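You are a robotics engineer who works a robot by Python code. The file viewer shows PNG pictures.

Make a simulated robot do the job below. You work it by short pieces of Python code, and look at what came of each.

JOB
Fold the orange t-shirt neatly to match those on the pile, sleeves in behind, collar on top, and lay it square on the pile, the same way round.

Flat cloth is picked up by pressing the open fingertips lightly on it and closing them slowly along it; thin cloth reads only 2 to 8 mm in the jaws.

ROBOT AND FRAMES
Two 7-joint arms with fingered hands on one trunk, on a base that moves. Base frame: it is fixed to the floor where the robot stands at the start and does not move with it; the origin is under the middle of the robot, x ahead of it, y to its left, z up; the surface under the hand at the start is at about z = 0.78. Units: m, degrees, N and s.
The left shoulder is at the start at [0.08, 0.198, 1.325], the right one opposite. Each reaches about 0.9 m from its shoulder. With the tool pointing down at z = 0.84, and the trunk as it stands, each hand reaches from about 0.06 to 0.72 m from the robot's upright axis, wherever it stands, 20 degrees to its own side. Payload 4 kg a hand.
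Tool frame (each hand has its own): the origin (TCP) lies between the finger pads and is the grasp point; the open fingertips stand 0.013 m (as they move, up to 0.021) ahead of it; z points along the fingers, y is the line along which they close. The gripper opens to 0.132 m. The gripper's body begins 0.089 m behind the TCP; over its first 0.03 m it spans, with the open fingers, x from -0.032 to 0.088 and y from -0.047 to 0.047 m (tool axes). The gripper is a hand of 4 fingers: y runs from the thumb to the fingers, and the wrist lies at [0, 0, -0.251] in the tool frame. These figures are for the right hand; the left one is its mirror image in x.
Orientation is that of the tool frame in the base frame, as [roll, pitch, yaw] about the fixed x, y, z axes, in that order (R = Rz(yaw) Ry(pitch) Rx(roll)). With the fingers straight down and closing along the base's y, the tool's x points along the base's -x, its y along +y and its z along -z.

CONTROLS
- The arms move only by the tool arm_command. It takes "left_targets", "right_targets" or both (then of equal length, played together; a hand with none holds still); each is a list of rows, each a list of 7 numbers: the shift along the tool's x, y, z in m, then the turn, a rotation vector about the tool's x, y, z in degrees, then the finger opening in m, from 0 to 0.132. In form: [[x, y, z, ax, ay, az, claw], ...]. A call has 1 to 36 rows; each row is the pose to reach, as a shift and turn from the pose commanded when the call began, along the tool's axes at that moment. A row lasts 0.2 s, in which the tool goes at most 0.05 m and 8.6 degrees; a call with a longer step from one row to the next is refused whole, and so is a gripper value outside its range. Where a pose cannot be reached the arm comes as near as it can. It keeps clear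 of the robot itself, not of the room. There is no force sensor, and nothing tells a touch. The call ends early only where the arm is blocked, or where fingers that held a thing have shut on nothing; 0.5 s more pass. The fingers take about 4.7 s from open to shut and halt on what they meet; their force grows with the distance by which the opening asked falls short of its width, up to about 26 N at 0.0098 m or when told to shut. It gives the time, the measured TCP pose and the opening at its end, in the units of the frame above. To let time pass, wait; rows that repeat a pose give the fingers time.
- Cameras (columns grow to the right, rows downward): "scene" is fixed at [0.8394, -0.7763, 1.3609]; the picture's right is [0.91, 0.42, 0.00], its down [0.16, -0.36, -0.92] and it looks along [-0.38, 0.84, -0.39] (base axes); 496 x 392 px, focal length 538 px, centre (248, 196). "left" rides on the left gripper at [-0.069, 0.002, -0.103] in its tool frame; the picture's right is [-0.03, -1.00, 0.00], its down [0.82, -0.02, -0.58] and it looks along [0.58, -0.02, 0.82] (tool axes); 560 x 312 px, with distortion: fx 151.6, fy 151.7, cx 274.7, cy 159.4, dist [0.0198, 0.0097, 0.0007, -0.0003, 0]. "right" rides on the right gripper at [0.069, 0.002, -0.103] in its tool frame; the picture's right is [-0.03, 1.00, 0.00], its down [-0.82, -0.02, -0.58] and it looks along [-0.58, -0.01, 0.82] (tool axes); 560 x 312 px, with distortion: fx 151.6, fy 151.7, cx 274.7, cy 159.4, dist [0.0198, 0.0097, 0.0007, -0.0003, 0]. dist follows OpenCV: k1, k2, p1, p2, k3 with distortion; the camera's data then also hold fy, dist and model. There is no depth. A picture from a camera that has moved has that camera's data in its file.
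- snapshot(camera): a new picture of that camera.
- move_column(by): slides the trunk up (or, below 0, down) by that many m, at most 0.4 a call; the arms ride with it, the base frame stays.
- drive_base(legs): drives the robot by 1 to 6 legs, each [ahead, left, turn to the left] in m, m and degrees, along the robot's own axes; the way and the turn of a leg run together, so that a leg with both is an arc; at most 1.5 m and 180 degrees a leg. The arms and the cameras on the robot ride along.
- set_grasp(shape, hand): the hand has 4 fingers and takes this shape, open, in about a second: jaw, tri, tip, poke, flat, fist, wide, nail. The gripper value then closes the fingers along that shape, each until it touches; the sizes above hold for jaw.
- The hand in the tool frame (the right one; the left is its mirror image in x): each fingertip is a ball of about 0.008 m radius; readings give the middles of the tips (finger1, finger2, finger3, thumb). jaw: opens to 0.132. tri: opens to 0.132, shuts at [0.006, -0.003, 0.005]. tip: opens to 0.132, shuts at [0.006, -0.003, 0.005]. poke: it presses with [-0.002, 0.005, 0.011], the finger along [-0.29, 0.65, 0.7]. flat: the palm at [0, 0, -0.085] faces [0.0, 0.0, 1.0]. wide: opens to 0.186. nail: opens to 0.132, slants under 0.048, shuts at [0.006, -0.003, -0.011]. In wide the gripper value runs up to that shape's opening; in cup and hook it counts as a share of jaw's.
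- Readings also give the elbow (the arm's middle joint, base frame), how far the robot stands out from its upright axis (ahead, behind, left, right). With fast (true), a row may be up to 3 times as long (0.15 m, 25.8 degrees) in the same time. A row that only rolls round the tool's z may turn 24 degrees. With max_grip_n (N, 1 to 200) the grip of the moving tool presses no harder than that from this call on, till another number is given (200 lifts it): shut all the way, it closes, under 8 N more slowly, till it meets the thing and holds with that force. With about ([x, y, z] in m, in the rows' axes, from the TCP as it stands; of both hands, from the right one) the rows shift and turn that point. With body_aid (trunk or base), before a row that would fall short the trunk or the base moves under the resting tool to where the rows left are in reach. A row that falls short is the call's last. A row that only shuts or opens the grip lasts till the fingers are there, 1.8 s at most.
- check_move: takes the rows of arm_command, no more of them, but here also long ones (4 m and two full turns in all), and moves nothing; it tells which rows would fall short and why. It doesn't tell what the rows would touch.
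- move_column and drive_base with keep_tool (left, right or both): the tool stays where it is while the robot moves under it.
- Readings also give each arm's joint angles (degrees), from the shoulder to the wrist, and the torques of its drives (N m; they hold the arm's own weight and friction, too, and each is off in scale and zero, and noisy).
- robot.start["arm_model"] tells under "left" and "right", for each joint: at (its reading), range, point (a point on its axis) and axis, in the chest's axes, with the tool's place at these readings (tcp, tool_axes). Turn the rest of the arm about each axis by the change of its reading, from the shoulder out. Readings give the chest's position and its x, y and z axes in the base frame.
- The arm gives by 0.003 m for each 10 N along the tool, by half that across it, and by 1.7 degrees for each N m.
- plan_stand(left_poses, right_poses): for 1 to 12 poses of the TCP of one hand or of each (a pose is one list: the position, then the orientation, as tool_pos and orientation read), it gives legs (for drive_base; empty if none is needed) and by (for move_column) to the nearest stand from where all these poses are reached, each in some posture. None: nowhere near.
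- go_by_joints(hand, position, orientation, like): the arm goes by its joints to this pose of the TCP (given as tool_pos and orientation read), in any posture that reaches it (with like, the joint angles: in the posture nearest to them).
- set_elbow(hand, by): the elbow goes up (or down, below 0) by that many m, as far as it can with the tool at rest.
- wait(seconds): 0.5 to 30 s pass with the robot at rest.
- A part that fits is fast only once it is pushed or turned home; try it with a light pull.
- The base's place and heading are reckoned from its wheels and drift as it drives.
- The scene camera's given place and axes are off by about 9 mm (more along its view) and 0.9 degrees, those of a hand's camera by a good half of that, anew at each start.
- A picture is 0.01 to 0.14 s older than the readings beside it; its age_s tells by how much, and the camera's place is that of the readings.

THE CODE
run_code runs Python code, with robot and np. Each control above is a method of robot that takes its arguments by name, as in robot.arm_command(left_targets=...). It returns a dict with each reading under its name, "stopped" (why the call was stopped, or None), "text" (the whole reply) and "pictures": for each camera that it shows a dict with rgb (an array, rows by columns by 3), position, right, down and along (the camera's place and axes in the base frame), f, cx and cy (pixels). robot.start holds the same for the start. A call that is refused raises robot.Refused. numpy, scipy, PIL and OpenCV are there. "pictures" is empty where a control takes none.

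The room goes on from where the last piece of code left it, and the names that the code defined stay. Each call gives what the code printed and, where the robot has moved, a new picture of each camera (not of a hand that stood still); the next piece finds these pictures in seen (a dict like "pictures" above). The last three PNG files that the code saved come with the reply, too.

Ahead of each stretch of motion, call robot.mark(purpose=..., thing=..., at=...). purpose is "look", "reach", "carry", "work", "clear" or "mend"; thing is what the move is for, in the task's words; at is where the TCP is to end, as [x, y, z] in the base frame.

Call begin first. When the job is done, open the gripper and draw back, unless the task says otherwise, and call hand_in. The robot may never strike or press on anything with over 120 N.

Request:
begin()

```text
The code runs in /workdir/runs/start0.
time_s: 0.0
left_tool_pos: [0.3396, 0.1887, 0.9792]
left_orientation: [180.0, 0.0, 180.0]
left_gripper_width: 0.1319
left_shape: jaw
left_fingertips: [[-0.0181, 0.0741, 0.0047], [0.0181, 0.0744, 0.0048], [0.0181, -0.0737, 0.0049], [-0.0176, -0.0741, 0.0048]]
left_joint angles: [-2.0, -63.0, 95.1, 84.7, 110.4, 158.9, -157.6]
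left_joint torques: [-0.42, 1.94, 9.96, 4.93, 0.07, 0.03, 0.13]
left_elbow: [0.05, 0.199, 1.126]
right_tool_pos: [0.3135, -0.0524, 0.9791]
right_orientation: [-180.0, 0.0, 180.0]
right_gripper_width: 0.1319
right_shape: jaw
right_fingertips: [[0.0178, 0.0738, 0.0049], [-0.0185, 0.0743, 0.0045], [-0.018, -0.0739, 0.0046], [0.0176, -0.0741, 0.0051]]
right_joint angles: [-31.9, -56.8, 93.2, 81.7, 105.8, 163.8, 47.8]
right_joint torques: [0.41, 4.26, 10.4, 6.04, 0.05, 0.07, -0.11]
right_elbow: [0.07, -0.204, 1.119]
trunk travel left (down, up): [-0.734, 0.106]
robot x, y, heading: [0.002, 0.002, 0.2]
stands out: [0.43, 0.28, 0.28, 0.35]
chest position: [0.0008, 0.0002, 1.3248]
chest axes: [[1.0, 0.0, -0.0006], [0.0, 1.0, -0.0002], [0.0006, 0.0002, 1.0]]
at 0 s; pictures: scene, right, left
```

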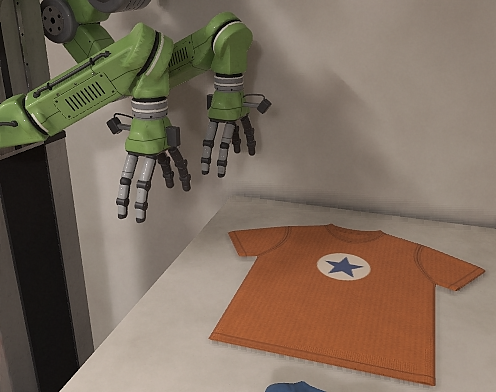

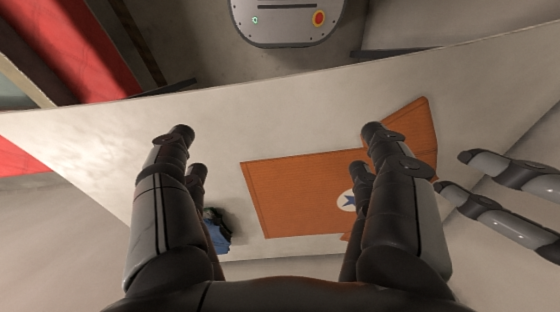

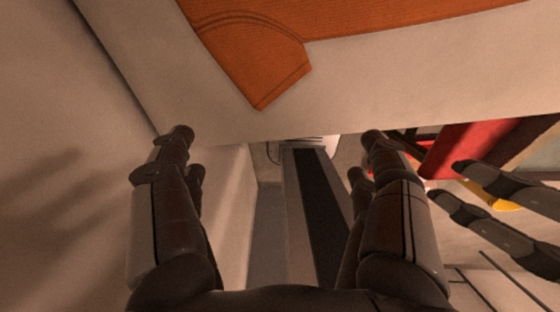

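```python
import numpy as np, cv2
from PIL import Image
s=robot.start
print(s.keys())
for k,p in s['pictures'].items():
    print(k,{a:(b if a!='rgb' else b.shape) for a,b in p.items()})
    im=Image.fromarray(p['rgb']); im=im.resize((im.width*3,im.height*3),Image.LANCZOS); im.save(f'{k}0.png')
print(s['arm_model'])
print(s['text'])
```

```text
dict_keys(['stopped', 'text', 'time_s', 'left_tool_pos', 'left_orientation', 'left_gripper_width', 'left_shape', 'left_fingertips', 'left_joint angles', 'left_joint torques', 'left_elbow', 'right_tool_pos', 'right_orientation', 'right_gripper_width', 'right_shape', 'right_fingertips', 'right_joint angles', 'right_joint torques', 'right_elbow', 'trunk travel left (down, up)', 'robot x, y, heading', 'stands out', 'chest position', 'chest axes', 'pictures', 'arm_model'])
scene {'position': array([ 0.8394, -0.7763,  1.3609]), 'right': array([0.9084, 0.4181, 0.    ]), 'down': array([ 0.1645, -0.3573, -0.9194]), 'along': array([-0.3844,  0.8352, -0.3934]), 'f': 538.5, 'cx': 248.0, 'cy': 196.0, 'age_s': 0.045, 'rgb': (392, 496, 3)}
right {'position': array([ 0.2444, -0.0512,  1.0827]), 'right': array([ 0.0254,  0.9997, -0.0014]), 'down': array([ 0.8167, -0.0199,  0.5767]), 'along': array([ 0.5765, -0.0158, -0.817 ]), 'f': 151.6, 'cx': 274.7, 'cy': 159.4, 'fy': 151.7, 'dist': array([ 0.0198,  0.0097,  0.0007, -0.0003,  0.    ]), 'model': 'radial', 'age_s': 0.018, 'rgb': (312, 560, 3)}
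left {'position': array([0.4082, 0.1904, 1.0821]), 'right': array([ 2.580e-02, -9.997e-01,  9.000e-04]), 'down': array([-0.816 , -0.0206,  0.5777]), 'along': array([-0.5775, -0.0156, -0.8163]), 'f': 151.6, 'cx': 274.7, 'cy': 159.4, 'fy': 151.7, 'dist': array([ 0.0198,  0.0097,  0.0007, -0.0003,  0.    ]), 'model': 'radial', 'age_s': 0.023, 'rgb': (312, 560, 3)}
{'left': {'at': [-1.99, -62.99, 95.1, 84.67, 110.41, 158.91, -157.56], 'range': [[-107.0, 107.0], [-66.0, 124.0], [-26.0, 95.0], [2.0, 147.0], [-164.0, 164.0], [-164.0, 164.0], [-172.0, 172.0]], 'point': [[0.0791, 0.1973, 0.1003], [0.0792, 0.1973, 0.0002], [-0.0703, 0.2025, -0.0761], [0.0495, 0.1984, -0.1992], [0.1528, 0.1948, -0.1873], [0.3379, 0.1883, -0.0937], [0.338, 0.1884, -0.1637]], 'axis': [[-0.0006, -0.0002, 1.0], [-0.0347, -0.9994, -0.0002], [-0.0347, -0.9994, -0.0002], [-0.0347, -0.9994, -0.0002], [-0.8919, 0.0311, -0.4511], [-0.8015, 0.3299, 0.4987], [-0.0019, -0.0002, 1.0]], 'slides': [False, False, False, False, False, False, False], 'tcp': [0.3383, 0.1884, -0.345], 'tool_axes': [[-1.0, -0.0007, -0.0019], [-0.0007, 1.0, 0.0002], [0.0019, 0.0002, -1.0]]}, 'right': {'at': [-31.93, -56.81, 93.17, 81.68, 105.82, 163.84, 47.76], 'range': [[-107.0, 107.0], [-66.0, 124.0], [-26.0, 95.0], [2.0, 147.0], [-164.0, 164.0], [-164.0, 164.0], [-172.0, 172.0]], 'point': [[0.0791, -0.1978, 0.1002], [0.0792, -0.1977, 0.0002], [-0.0401, -0.2721, -0.0919], [0.0691, -0.204, -0.2057], [0.1566, -0.1495, -0.1915], [0.312, -0.0527, -0.0938], [0.3121, -0.0527, -0.1638]], 'axis': [[0.0006, 0.0002, -1.0], [0.5288, -0.8487, 0.0002], [0.5288, -0.8487, 0.0002], [0.5288, -0.8487, 0.0002], [0.7488, 0.4667, 0.4706], [0.5825, 0.6411, -0.4997], [0.0008, -0.0001, -1.0]], 'slides': [False, False, False, False, False, False, False], 'tcp':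 [0.3122, -0.0527, -0.3452], 'tool_axes': [[-1.0, 0.0, -0.0008], [0.0, 1.0, -0.0001], [0.0008, -0.0001, -1.0]]}}
time_s: 0.0
left_tool_pos: [0.3396, 0.1887, 0.9792]
left_orientation: [180.0, 0.0, 180.0]
left_gripper_width: 0.1319
left_shape: jaw
left_fingertips: [[-0.0181, 0.0741, 0.0047], [0.0181, 0.0744, 0.0048], [0.0181, -0.0737, 0.0049], [-0.0176, -0.0741, 0.0048]]
left_joint angles: [-2.0, -63.0, 95.1, 84.7, 110.4, 158.9, -157.6]
left_joint torques: [-0.42, 1.94, 9.96, 4.93, 0.07, 0.03, 0.13]
left_elbow: [0.05, 0.199, 1.126]
right_tool_pos: [0.3135, -0.0524, 0.9791]
right_orientation: [-180.0, 0.0, 180.0]
right_gripper_width: 0.1319
right_shape: jaw
right_fingertips: [[0.0178, 0.0738, 0.0049], [-0.0185, 0.0743, 0.0045], [-0.018, -0.0739, 0.0046], [0.0176, -0.0741, 0.0051]]
right_joint angles: [-31.9, -56.8, 93.2, 81.7, 105.8, 163.8, 47.8]
right_joint torques: [0.41, 4.26, 10.4, 6.04, 0.05, 0.07, -0.11]
right_elbow: [0.07, -0.204, 1.119]
trunk travel left (down, up): [-0.734, 0.106]
robot x, y, heading: [0.002, 0.002, 0.2]
stands out: [0.43, 0.28, 0.28, 0.35]
chest position: [0.0008, 0.0002, 1.3248]
chest axes: [[1.0, 0.0, -0.0006], [0.0, 1.0, -0.0002], [0.0006, 0.0002, 1.0]]
at 0 s; pictures: scene0.png, right0.png, left0.png
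```

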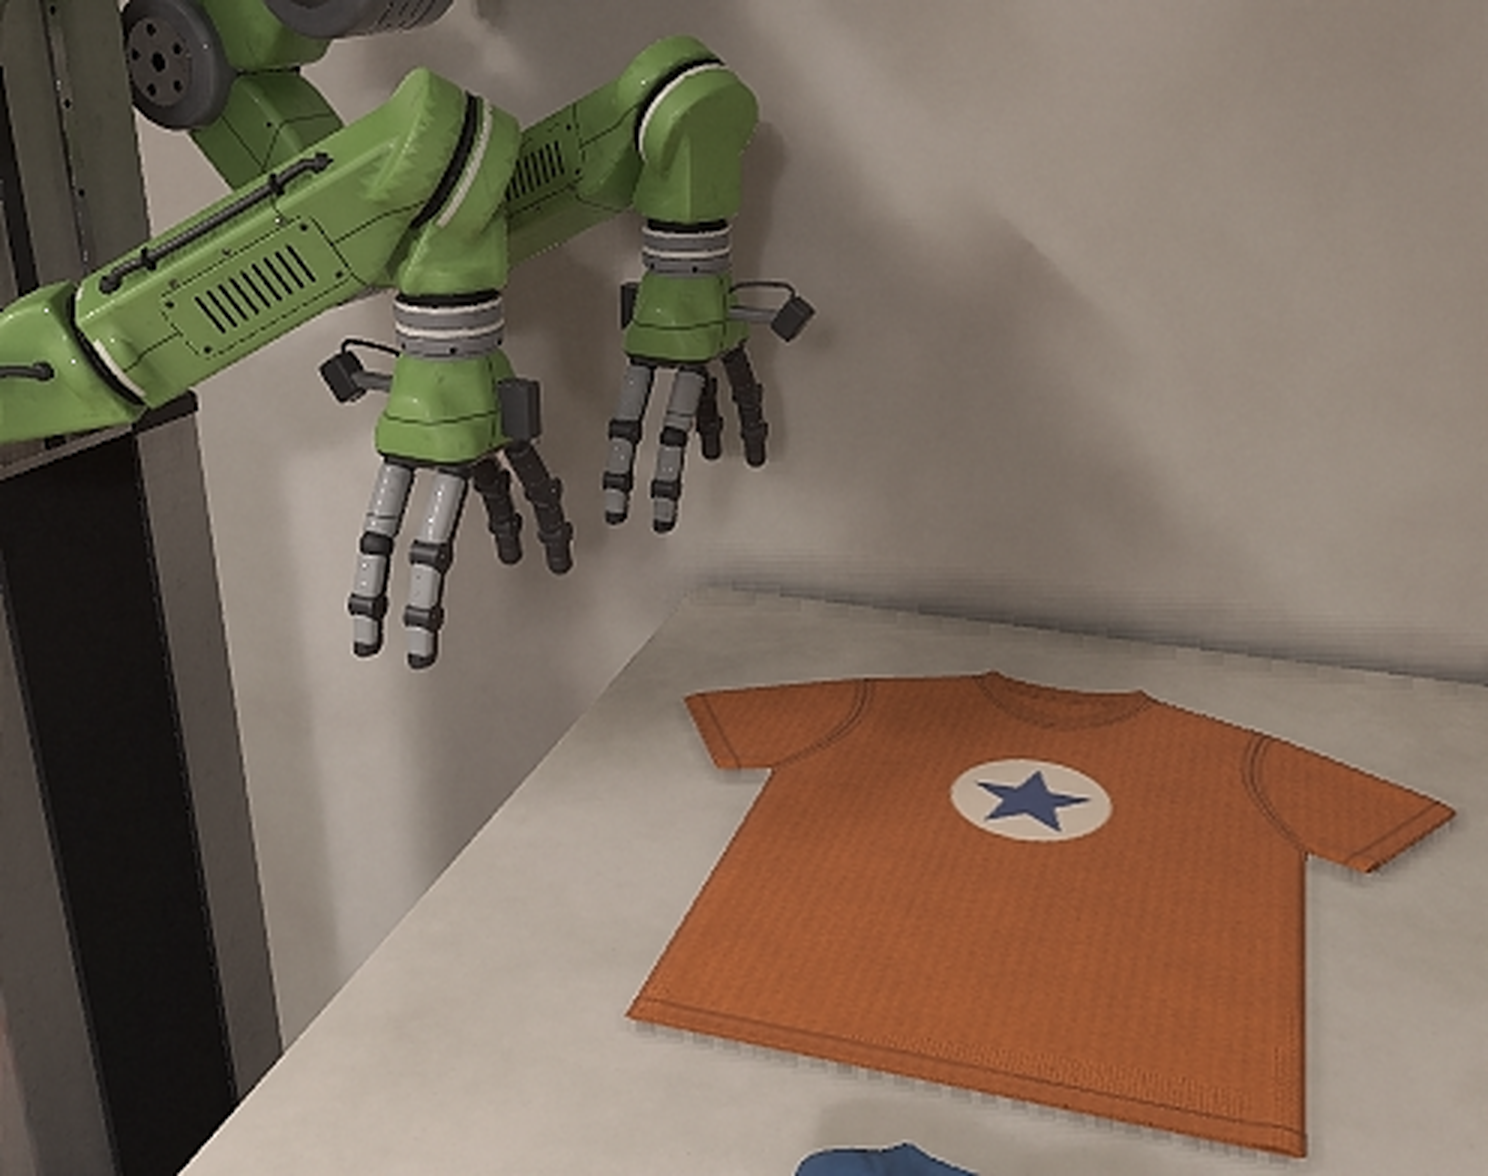

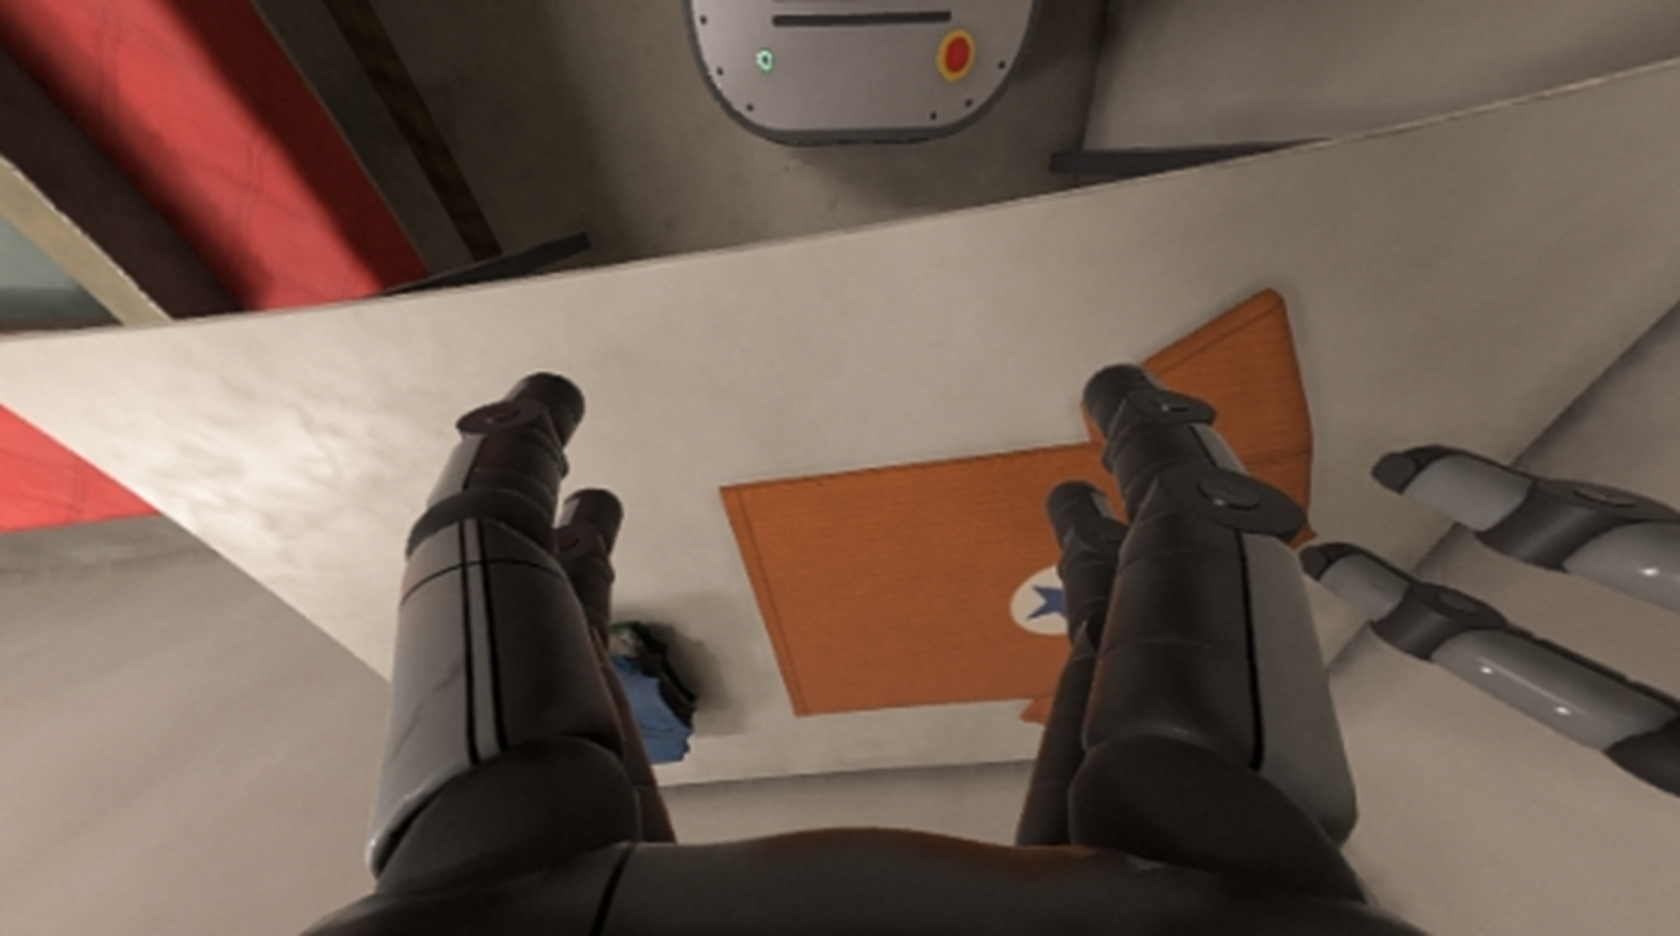

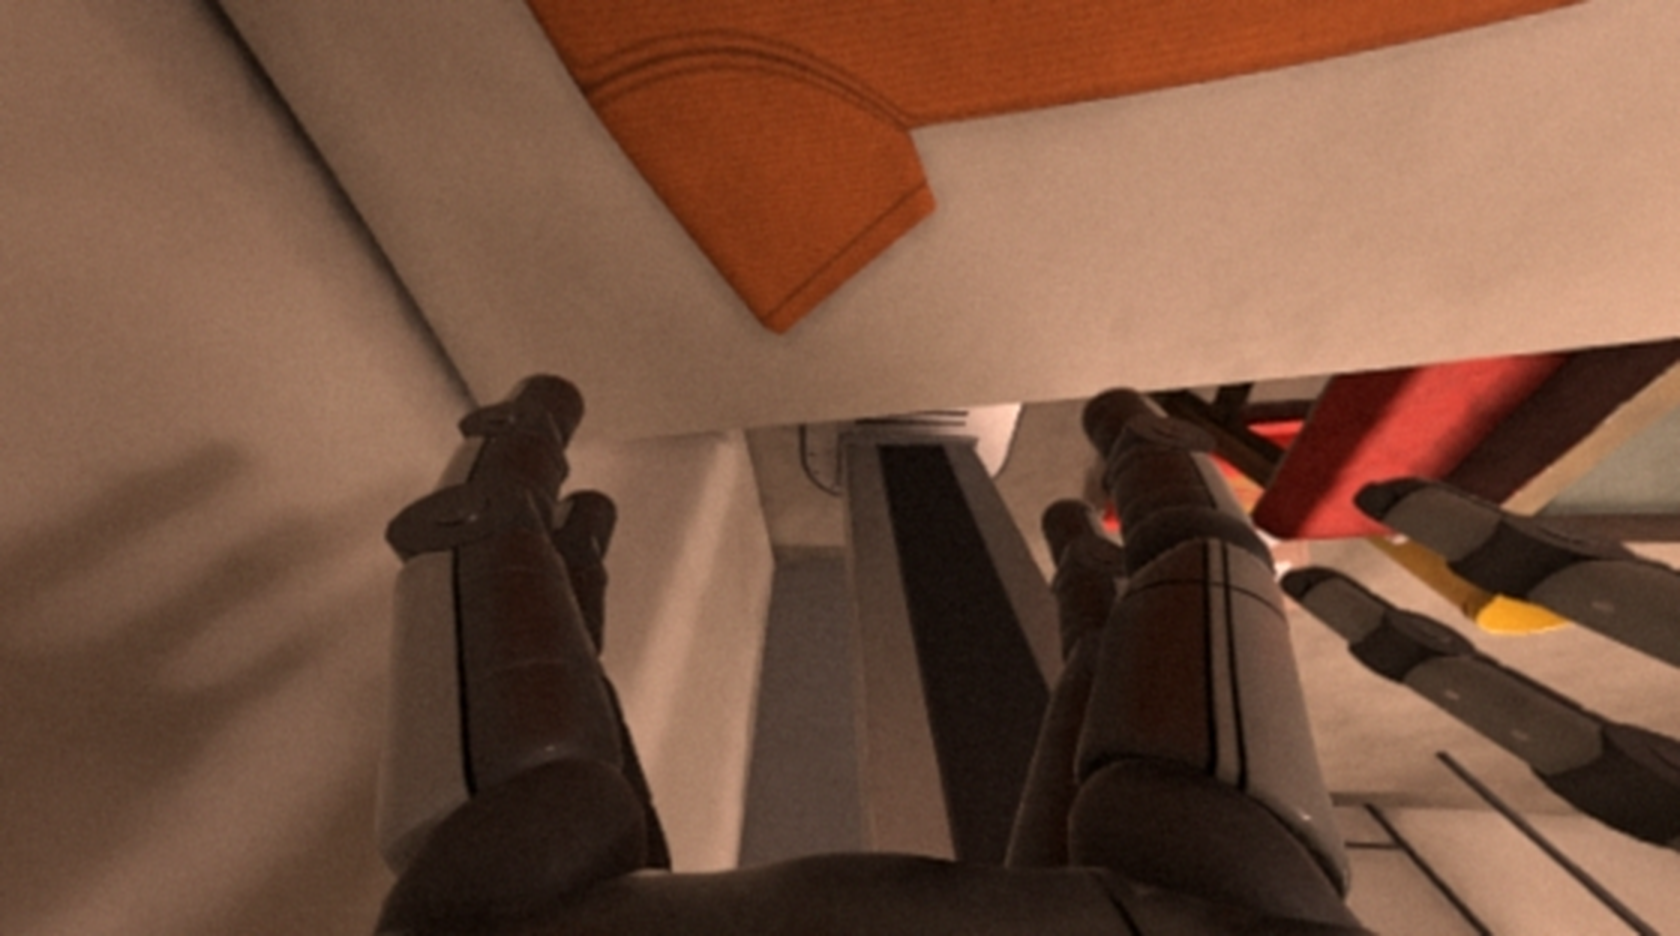

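```python
open('h.py','w').write('''
import numpy as np, cv2
from PIL import Image, ImageDraw
from scipy.spatial.transform import Rotation as Rot
def Kd(p):
    K=np.array([[p['f'],0,p['cx']],[0,p.get('fy',p['f']),p['cy']],[0,0,1.]])
    d=np.array(p.get('dist',np.zeros(5)),float)
    return K,d
def Rc(p): return np.array([p['right'],p['down'],p['along']],float)
def ray(p,u,v):
    K,d=Kd(p)
    n=cv2.undistortPointsIter(np.array([[[u,v]]],float),K,d,None,None,(3,100,1e-9))[0,0]
    r=Rc(p).T@np.array([n[0],n[1],1.]); return r/np.linalg.norm(r)
def hit(p,u,v,z=0.78):
    r=ray(p,u,v); o=np.array(p['position']); return o+r*(z-o[2])/r[2]
def proj(p,P):
    P=np.atleast_2d(np.array(P,float)); K,d=Kd(p)
    c=(P-np.array(p['position']))@Rc(p).T
    zz=np.maximum(c[:,2],1e-4); x=c[:,0]/zz; y=c[:,1]/zz; r2=x*x+y*y
    k=1+d[0]*r2+d[1]*r2*r2+d[4]*r2**3
    xd=x*k+2*d[2]*x*y+d[3]*(r2+2*x*x); yd=y*k+d[2]*(r2+2*y*y)+2*d[3]*x*y
    uv=np.stack([K[0,0]*xd+K[0,2],K[1,1]*yd+K[1,2]],1); uv[c[:,2]<0.01]=-1000
    return uv
def tri(obs):
    A=np.zeros((3,3));b=np.zeros(3)
    for p,u,v in obs:
        r=ray(p,u,v);M=np.eye(3)-np.outer(r,r);A+=M;b+=M@np.array(p['position'])
    X=np.linalg.solve(A,b)
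    return X,[np.round(proj(p,X)[0]-[u,v],1) for p,u,v in obs]
def ortho(p,name=None,z=0.78,xr=(0.15,1.0),yr=(-0.65,0.55),res=0.001,grid=0.05):
    xs=np.arange(xr[1],xr[0],-res); ys=np.arange(yr[1],yr[0],-res)
    Y,X=np.meshgrid(ys,xs)
    uv=proj(p,np.stack([X.ravel(),Y.ravel(),np.full(X.size,z)],1)).astype(np.float32)
    im=cv2.remap(p['rgb'],uv[:,0].reshape(X.shape),uv[:,1].reshape(X.shape),cv2.INTER_CUBIC)
    if name:
        I=Image.fromarray(im);D=ImageDraw.Draw(I,'RGBA')
        if grid:
          for x in np.arange(np.ceil(xr[0]/grid)*grid,xr[1],grid):
            r=(xr[1]-x)/res;D.line([(0,r),(I.width,r)],fill=(0,255,255,70));D.text((2,r),f'{x:.2f}',fill=(255,255,0,255))
          for y in np.arange(np.ceil(yr[0]/grid)*grid,yr[1],grid):
            c=(yr[1]-y)/res;D.line([(c,0),(c,I.height)],fill=(0,255,255,70));D.text((c+2,2),f'{y:.2f}',fill=(255,255,0,255))
        I.save(name)
    return im
def big(p,name,k=3,box=None):
    im=Image.fromarray(p['rgb'])
    if box: im=im.crop(box)
    im.resize((int(im.width*k),int(im.height*k)),Image.LANCZOS).save(name)
''')
exec(open('h.py').read())
P0=s['pictures']
for k in P0: ortho(P0[k],f'o_{k}.png')
sc=P0['scene']
pts={'hemN':(628,1015),'hemF':(1303,1158),'pitN':(773,768),'pitF':(1306,853),'slN_top':(684,697),'slN_bot':(722,768),'slF_top':(1456,813),'slF_bot':(1370,872),'colN':(992,671),'colF':(1141,691),'shN':(868,680),'shF':(1265,735),'star':(1031,800)}
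for k,(u,v) in pts.items(): print(k,hit(sc,u/3-0.33,v/3-0.33).round(3))
r=P0['right']
for k,(u,v) in {'hemN':(720,487),'hemF':(797,716),'slN_top':(1274,288),'slF_bot':(1019,718)}.items(): 
    print(k,hit(r,u/3-.33,v/3-.33).round(3), tri([(r,u/3-.33,v/3-.33),(sc,pts[k][0]/3-.33,pts[k][1]/3-.33)]))
l=P0['left']
for k,(u,v) in {'pitN':(911,128),'slN_bot':(936,207),'slN_top':(778,335)}.items(): 
    print(k,hit(l,u/3-.33,v/3-.33).round(3), tri([(l,u/3-.33,v/3-.33),(sc,pts[k][0]/3-.33,pts[k][1]/3-.33)]))
print(tri([(l,778/3-.33,335/3-.33),(r,1274/3-.33,288/3-.33)]))
```

```text
hemN [ 0.468 -0.127  0.78 ]
hemF [ 0.829 -0.085  0.78 ]
pitN [0.428 0.165 0.78 ]
pitF [0.794 0.209 0.78 ]
slN_top [0.319 0.24  0.78 ]
slN_bot [0.395 0.15  0.78 ]
slF_top [0.882 0.305 0.78 ]
slF_bot [0.835 0.203 0.78 ]
colN [0.526 0.387 0.78 ]
colF [0.645 0.401 0.78 ]
shN [0.44  0.329 0.78 ]
shF [0.745 0.367 0.78 ]
star [0.611 0.199 0.78 ]
hemN [ 0.464 -0.144  0.78 ] (array([ 0.46696938, -0.13857777,  0.78418768]), [array([2., 2.]), array([-3.8,  1.8])])
hemF [ 0.826 -0.102  0.78 ] (array([ 0.82688898, -0.09860966,  0.78471248]), [array([0.9, 1.4]), array([-2.4,  3.1])])
slN_top [0.321 0.221 0.78 ] (array([0.32324369, 0.22358145, 0.78422838]), [array([2.5, 1.6]), array([-1.4,  1.6])])
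slF_bot [0.834 0.18  0.78 ] (array([0.83379402, 0.18176616, 0.78584977]), [array([1.2, 1.5]), array([-1.3,  2.8])])
pitN [0.42  0.146 0.78 ] (array([0.42667846, 0.14982155, 0.78788872]), [array([-1.4, -6.3]), array([-3.6, -0.1])])
slN_bot [0.385 0.126 0.78 ] (array([0.39413948, 0.13195688, 0.79058676]), [array([-1.2, -5.8]), array([-3.9, -0.6])])
slN_top [0.311 0.219 0.78 ] (array([0.32153455, 0.21976194, 0.79194099]), [array([-1.2, -3.7]), array([-2.8, -0.8])])
(array([0.31665549, 0.21607937, 0.78905992]), [array([ 1. , -1.5]), array([ 2.5, -1.5])])
at 0 s; pictures: o_scene.png, o_right.png, o_left.png
```

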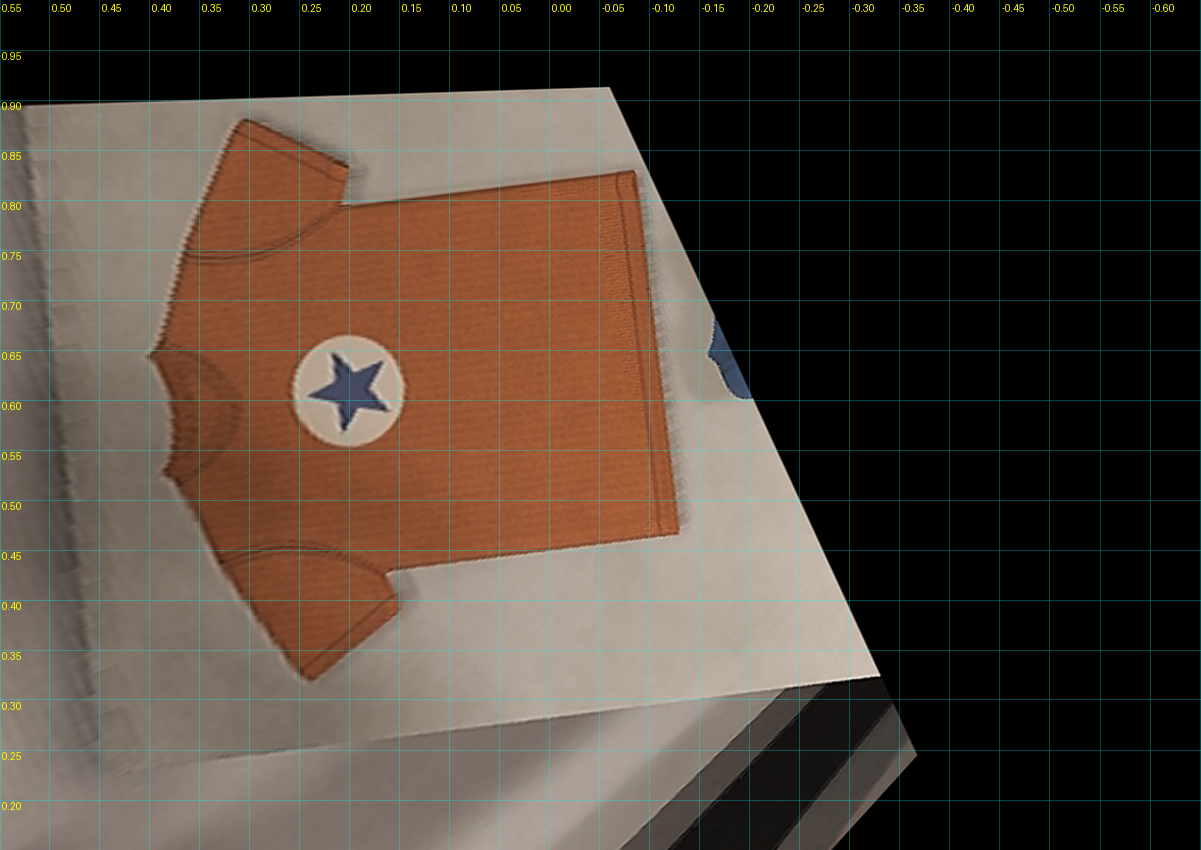

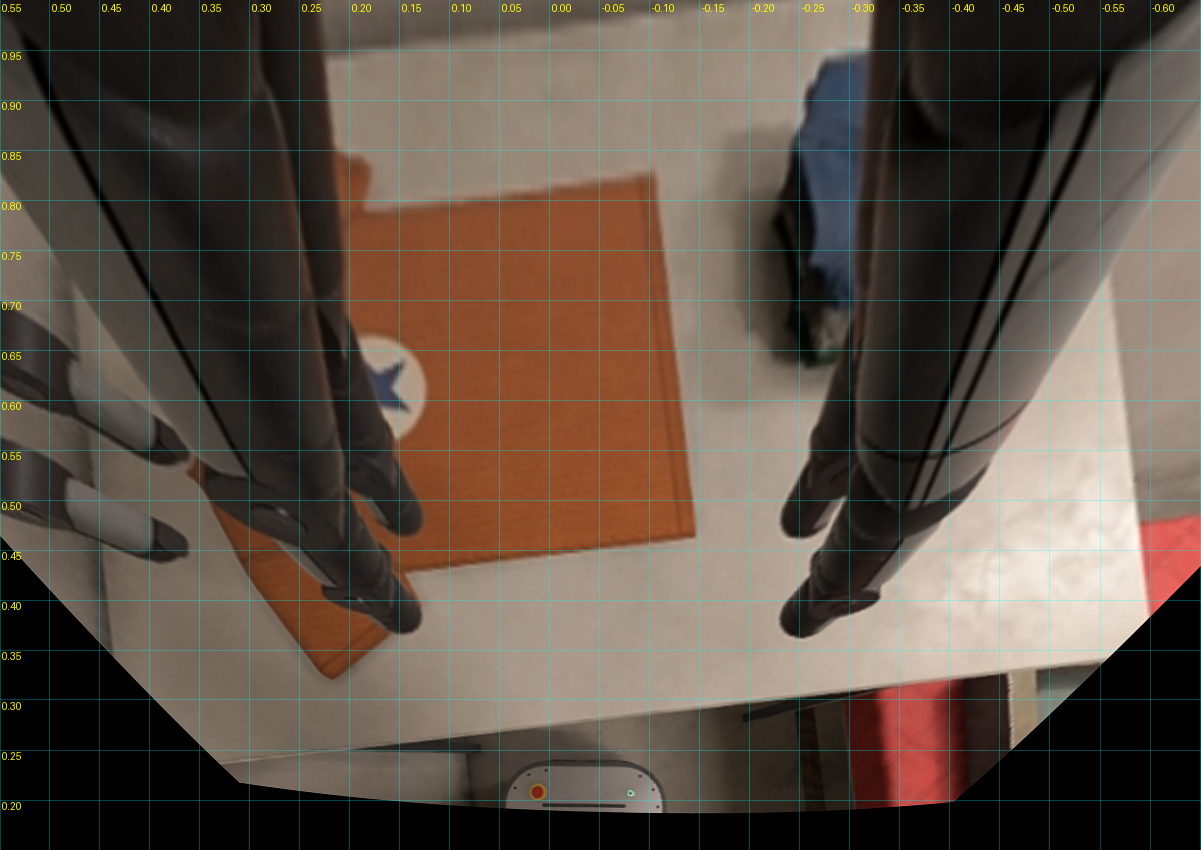

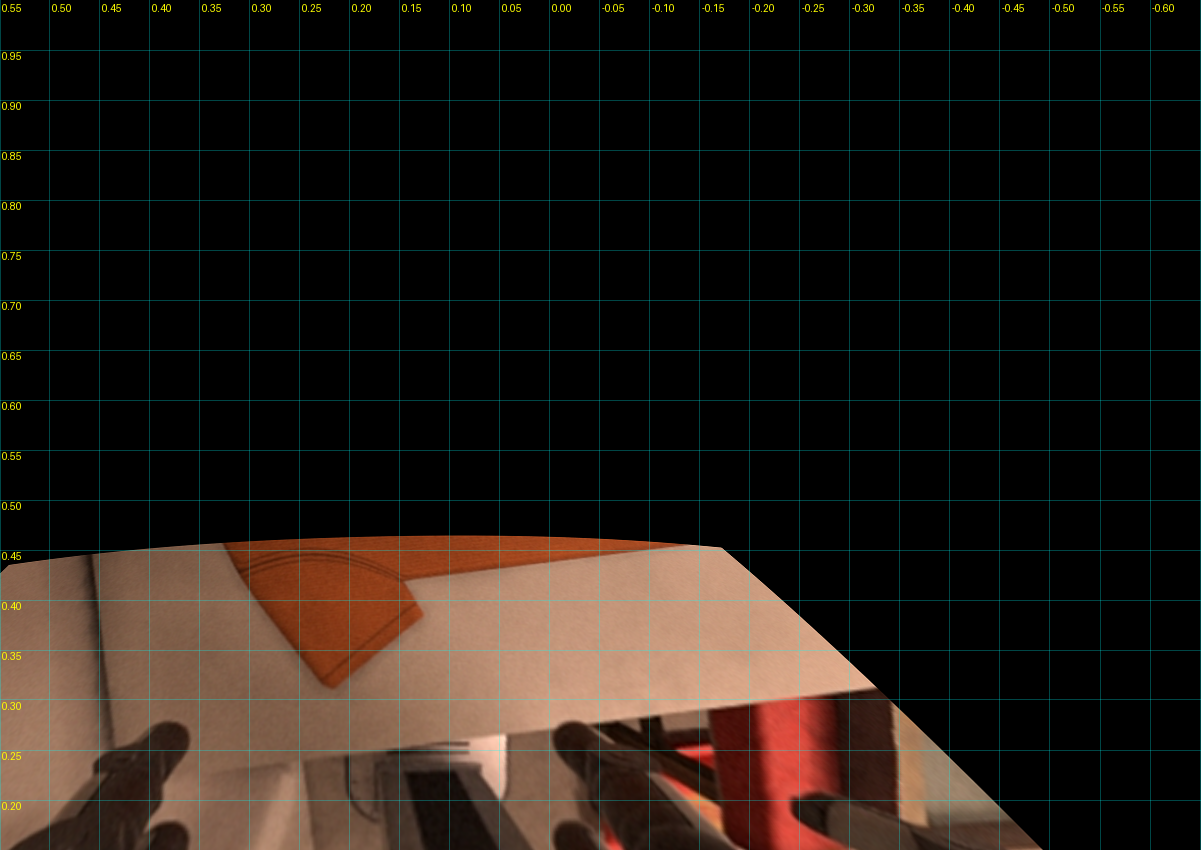

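```python
open('m.py','w').write('''
from scipy.spatial.transform import Slerp
def RR(o): return Rot.from_euler('xyz',o,degrees=True)
def down(yaw=0,tilt=None):
    R=Rot.from_euler('z',yaw,degrees=True)*RR([180,0,180])
    if tilt is not None: R=Rot.from_rotvec(np.radians(tilt))*R
    return R
def sync(r,hands=('left','right'),grip=False):
    for h in hands:
        g=CMD[h][2] if (h in CMD and not grip) else min(0.132,r[h+'_gripper_width'])
        CMD[h]=[np.array(r[h+'_tool_pos'],float),RR(r[h+'_orientation']),g]
def rows_of(h,poses):
    p0,R0,_=CMD[h]
    return [[float(v) for v in list(R0.inv().apply(np.array(p)-p0))+list(np.degrees((R0.inv()*R).as_rotvec()))+[g]] for p,R,g in poses]
def seg(a,b,n,ease=False):
    sl=Slerp([0,1],Rot.concatenate([a[1],b[1]]));out=[]
    for i in range(1,n+1):
        t=i/n
        if ease: t=0.5*t+0.5*(t*t*(3-2*t))
        out.append([np.array(a[0])*(1-t)+np.array(b[0])*t,sl(t),a[2]*(1-t)+b[2]*t])
    return out
def nsteps(a,b,dp=0.035,da=6.5):
    return max(1,int(np.ceil(max(np.linalg.norm(np.array(a[0])-b[0])/dp,np.degrees((a[1].inv()*b[1]).magnitude())/da))))
def show(r):
    print('stopped',r['stopped'],'t',r['time_s'])
    for h in ('left','right'):
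        print(' ',h,r[h+'_tool_pos'],r[h+'_orientation'],'w',r[h+'_gripper_width'],'q',r[h+'_joint angles'],'el',r[h+'_elbow'])
    print('  chest',r['chest position'],'base',r['robot x, y, heading'])
def play(L=None,R=None,quiet=False,**kw):
    global last
    a={}
    if L is not None: a['left_targets']=rows_of('left',L)
    if R is not None: a['right_targets']=rows_of('right',R)
    r=robot.arm_command(**a,**kw); last=r
    for h,P in (('left',L),('right',R)):
        if P is not None:
            CMD[h]=[np.array(P[-1][0],float),P[-1][1],P[-1][2]]
            if r['stopped']: sync(r,(h,))
    if not quiet or r['stopped']: show(r)
    if r['stopped']: print(r['text'][:600])
    return r
def chk(L=None,R=None):
    a={}
    if L is not None: a['left_targets']=rows_of('left',L)
    if R is not None: a['right_targets']=rows_of('right',R)
    return robot.check_move(**a)['text']
''')
exec(open('m.py').read())
CMD={}; sync(s,grip=True)
CMD['left'][1]=down(0);CMD['right'][1]=down(0)
tgt=[np.array([0.56,-0.30,0.99]),down(0),0.132]
path=seg(CMD['right'],tgt,11,True)
print(chk(R=path))
robot.mark(purpose='look',thing='the pile of folded t-shirts',at=[0.56,-0.30,0.99])
r=play(R=path)
big(r['pictures']['right'],'a.png')
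P1=r['pictures']
```

```text
every row is in reach
right fingertips at the last pose, as now bent (base frame): [[0.541, -0.226, 0.985], [0.577, -0.226, 0.985], [0.577, -0.374, 0.985], [0.541, -0.374, 0.985]]
stopped None t 3.3
  left [0.3405, 0.1881, 0.979] [180.0, 0.0, 180.0] w 0.1319 q [-2.0, -63.0, 94.9, 84.9, 110.5, 158.8, -157.5] el [0.05, 0.199, 1.126]
  right [0.5605, -0.3004, 0.9901] [-180.0, -0.1, 180.0] w 0.1319 q [12.1, 7.4, 71.1, 33.8, 120.7, 146.9, 18.6] el [0.269, -0.238, 1.161]
  chest [0.0026, -0.0005, 1.3255] base [0.002, 0.002, 0.2]
Traceback (most recent call last):
  File "code3", line 57, in <module>
    big(r['pictures']['right'],'a.png')
        ~~~~~~~~~~~~~^^^^^^^^^
KeyError: 'right'
at 3 s; pictures: scene, right
```

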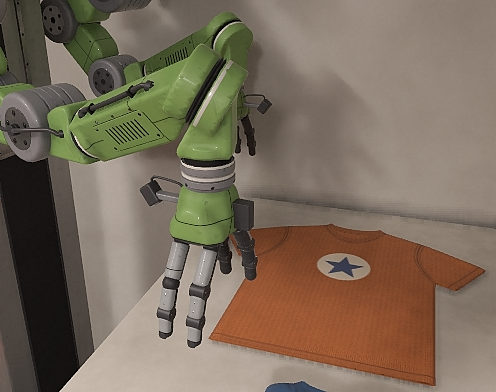

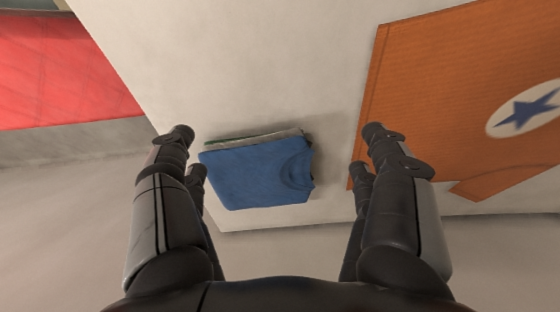

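```python
P1=dict(seen)
big(P1['right'],'a.png',7,(180,100,380,240))
ortho(P1['right'],'b.png',z=0.83,xr=(0.5,0.95),yr=(-0.55,-0.1),res=0.0005)
big(P0['right'],'c.png',10,(180,180,280,270))
```

```text
at 3 s; pictures: a.png, b.png, c.png
```

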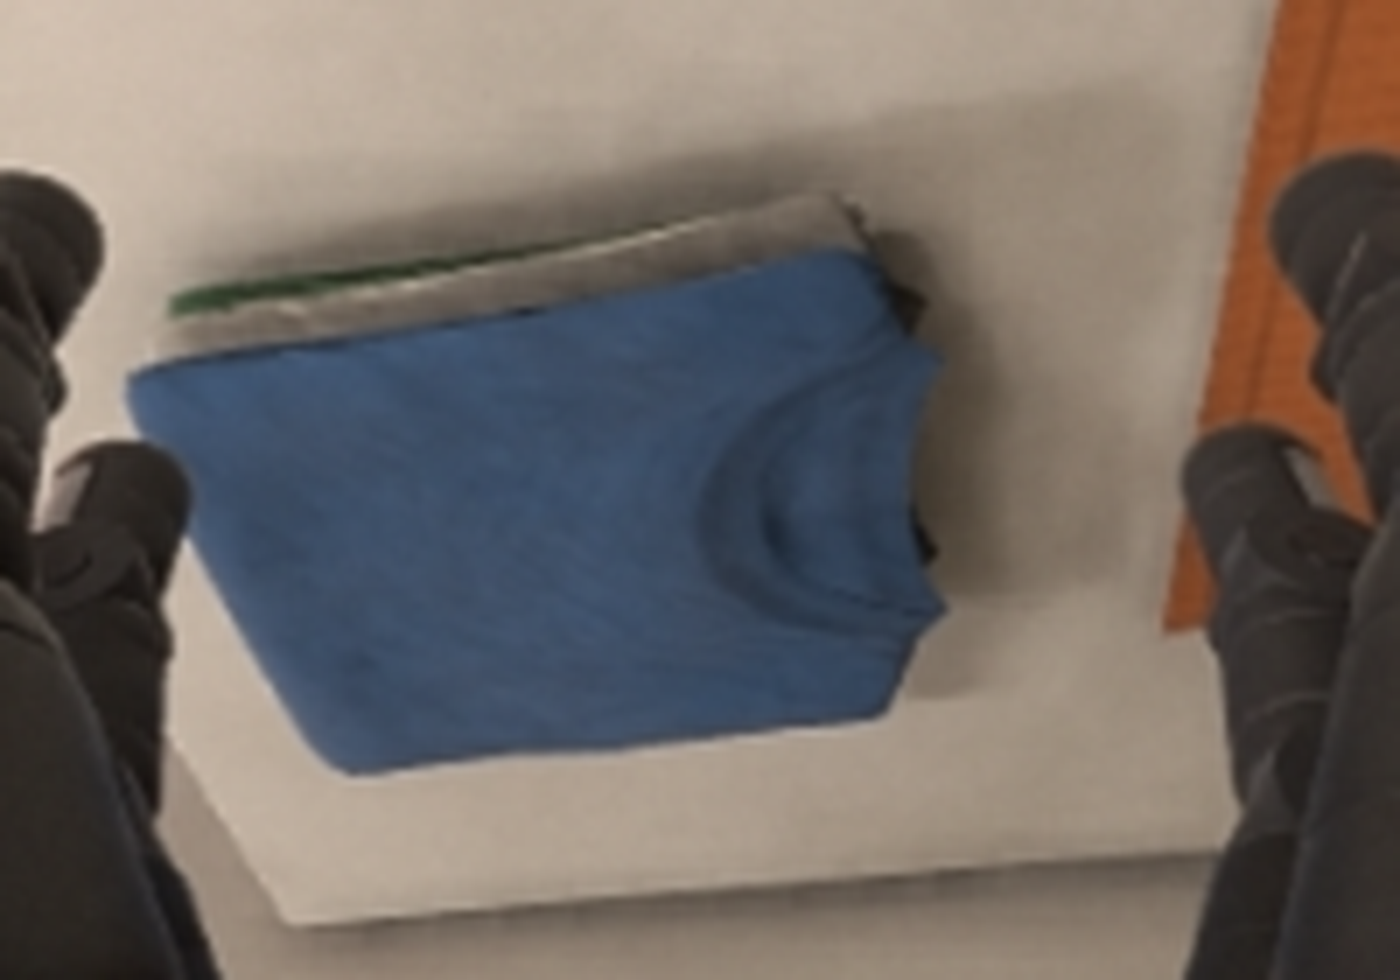

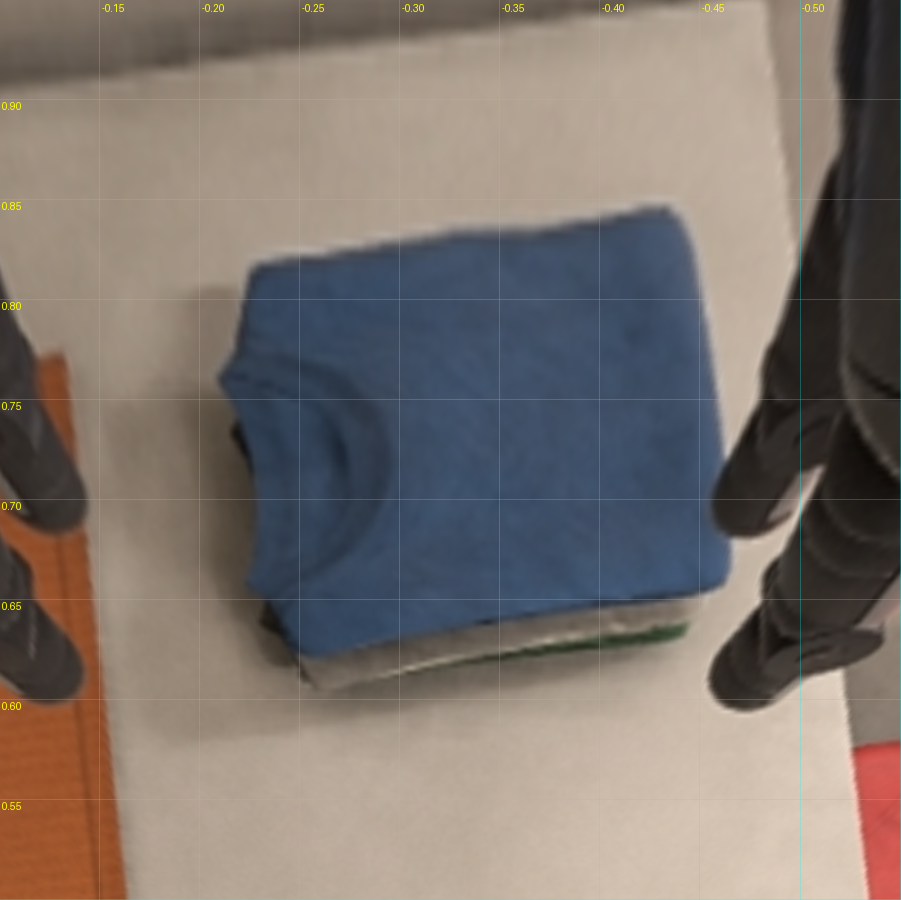

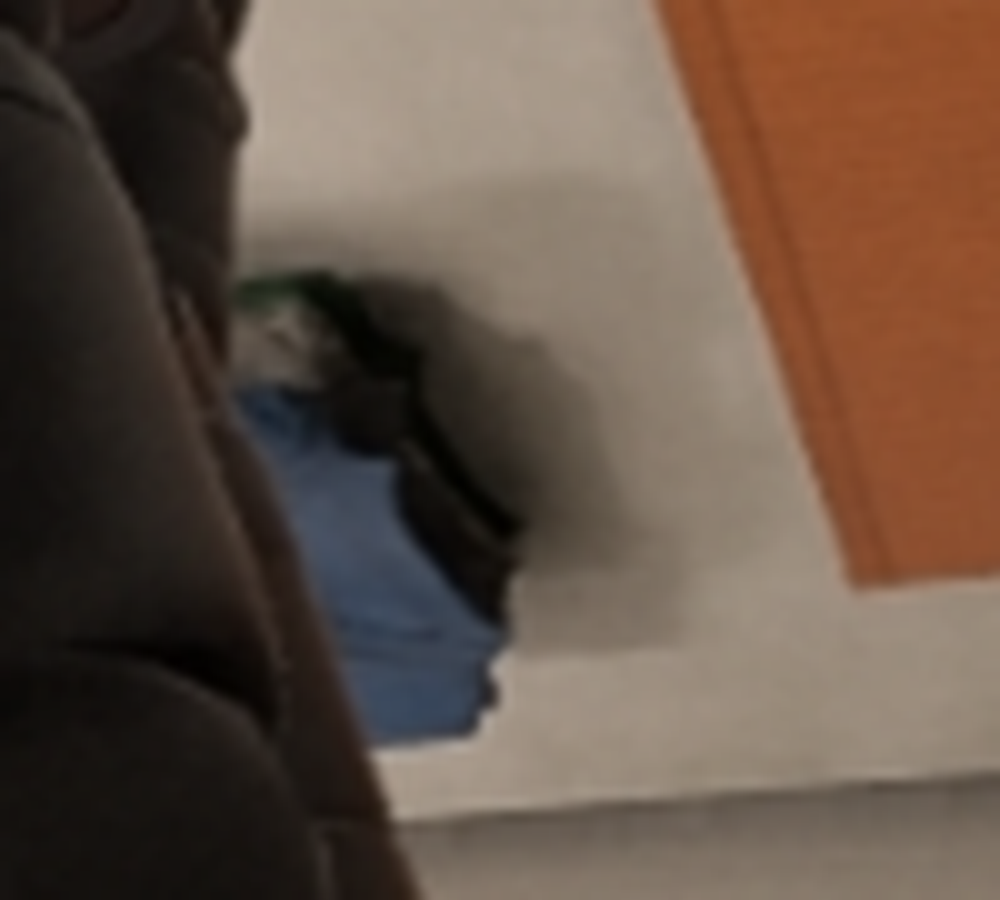

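```python
r1=P1['right']; r0=P0['right']
def A(u,v): return (180+u/7-0.43,100+v/7-0.43)
def C(u,v): return (180+u/10-0.45,180+v/10-0.45)
print('colN',tri([(r1,*A(942,357)),(r0,*C(398,462))]))
print('colF',tri([(r1,*A(947,610)),(r0,*C(510,640))]))
print('shF',tri([(r1,*A(886,716)),(r0,*C(475,735))]))
print('hemF',tri([(r1,*A(1165,632)),(r0,*C(852,588))]))
print('colN scene',tri([(r1,*A(942,357)),(r0,*C(398,462)),(sc,907/3-.33,1143/3-.33)]))
big(r1,'a.png',3)
big(P1['scene'],'b.png',8,(240,350,360,392))
ortho(r1,'c.png',z=0.785,xr=(0.3,1.05),yr=(-0.65,0.45))
```

```text
colN (array([ 0.65666573, -0.22348125,  0.82990694]), [array([-0.2, -0.3]), array([0.1, 0.2])])
colF (array([ 0.75857156, -0.20962538,  0.83098237]), [array([-0.2, -0.4]), array([0.1, 0.3])])
shF (array([ 0.80313673, -0.22784153,  0.83977681]), [array([-0.2, -0.3]), array([0.1, 0.2])])
hemF (array([ 0.82009547, -0.10316649,  0.7843667 ]), [array([-0.3, -0.4]), array([0.2, 0.3])])
colN scene (array([ 0.65927958, -0.22108533,  0.83126318]), [array([1. , 1.1]), array([1. , 1.1]), array([-4.2,  3.4])])
at 3 s; pictures: a.png, b.png, c.png
```

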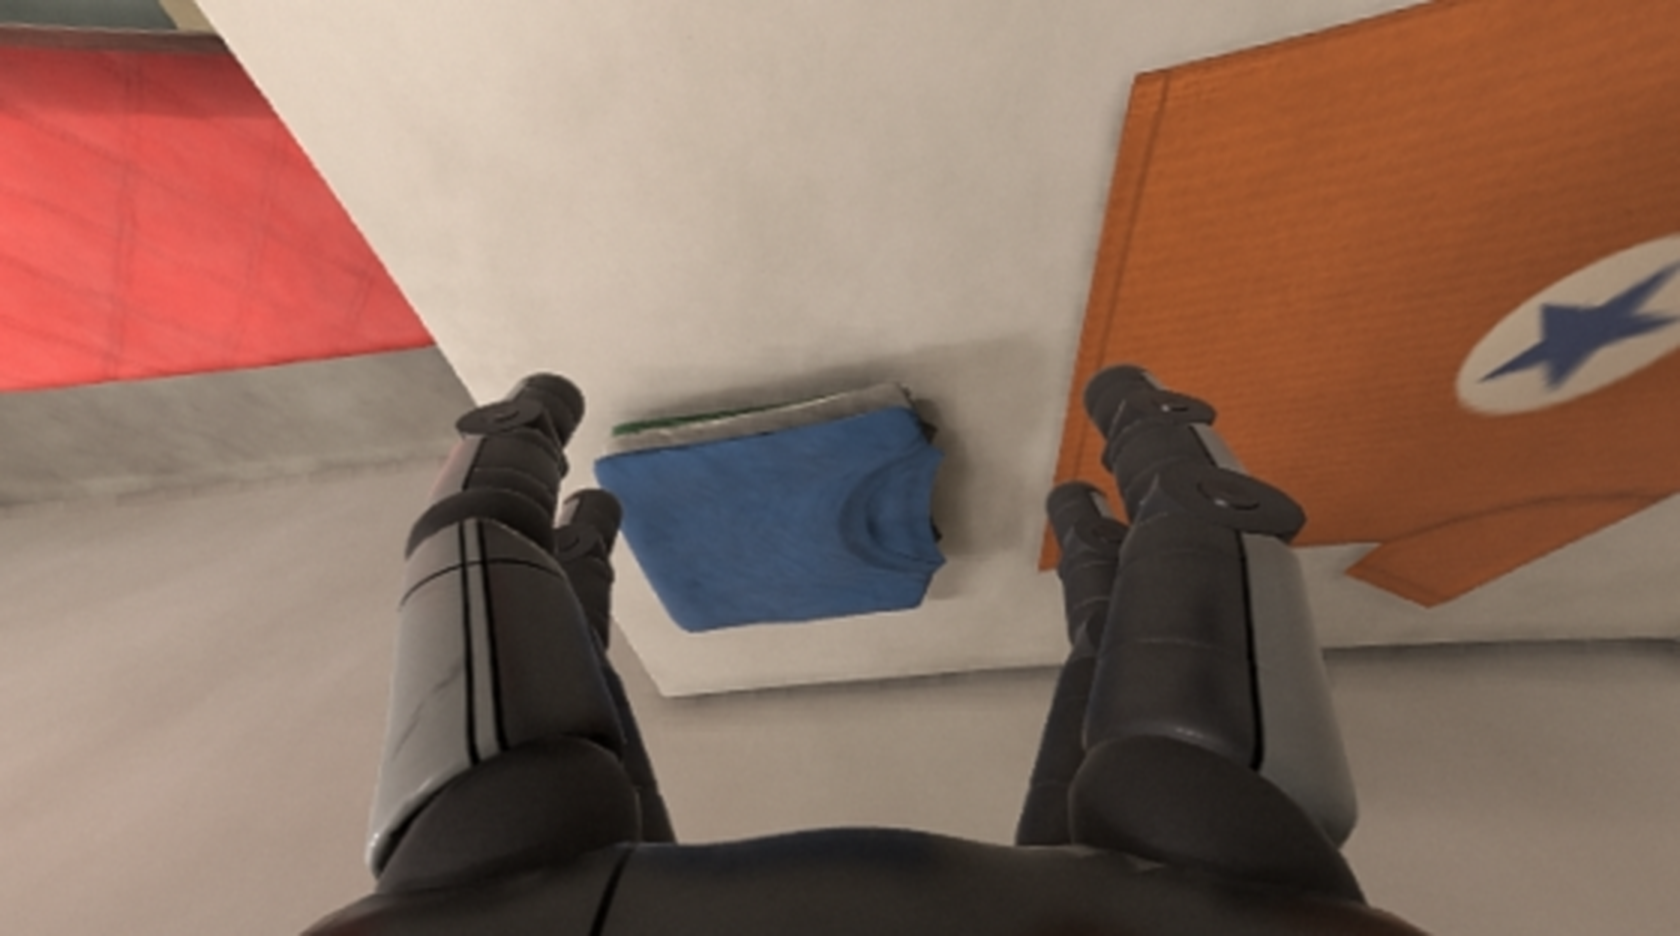

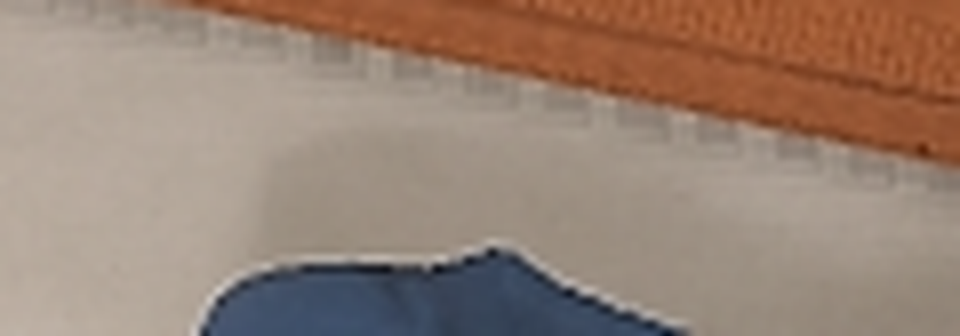

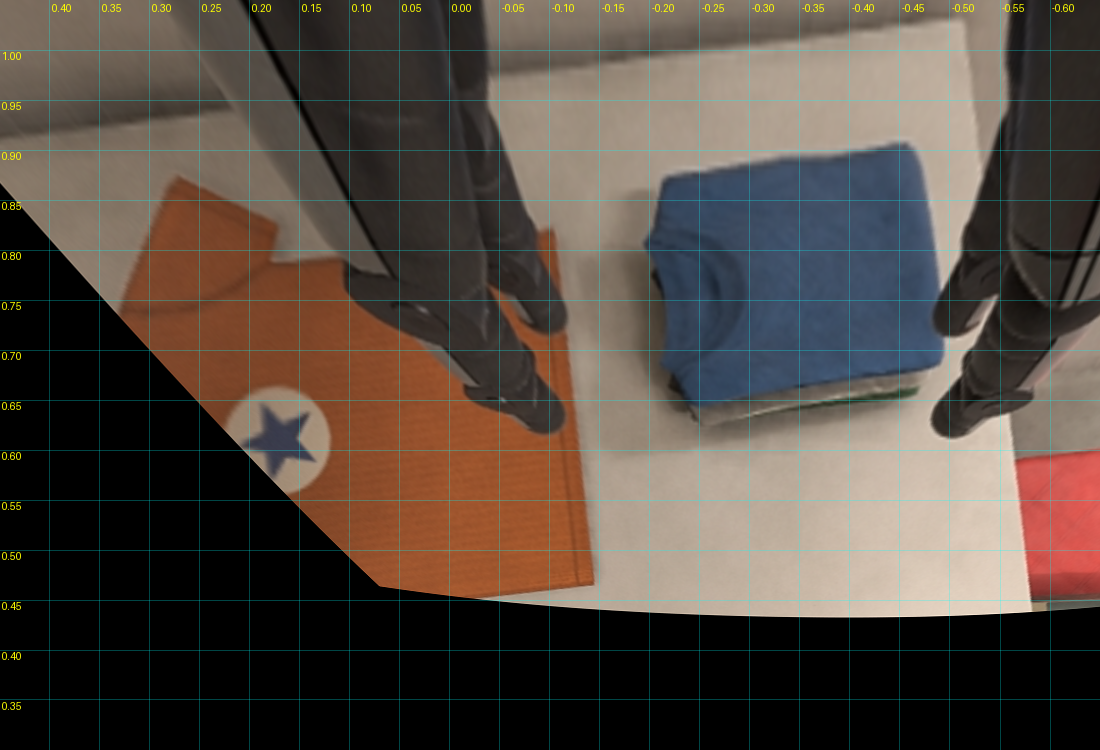

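```python
ortho(P0['right'],'a.png',z=0.0,xr=(-0.1,1.0),yr=(-1.5,0.8),res=0.002,grid=0.1)
ortho(P0['left'],'b.png',z=0.0,xr=(-1.2,0.4),yr=(-1.5,0.8),res=0.002,grid=0.1)
big(P0['right'],'c.png',5,(0,0,300,190))
```

```text
at 3 s; pictures: a.png, b.png, c.png
```

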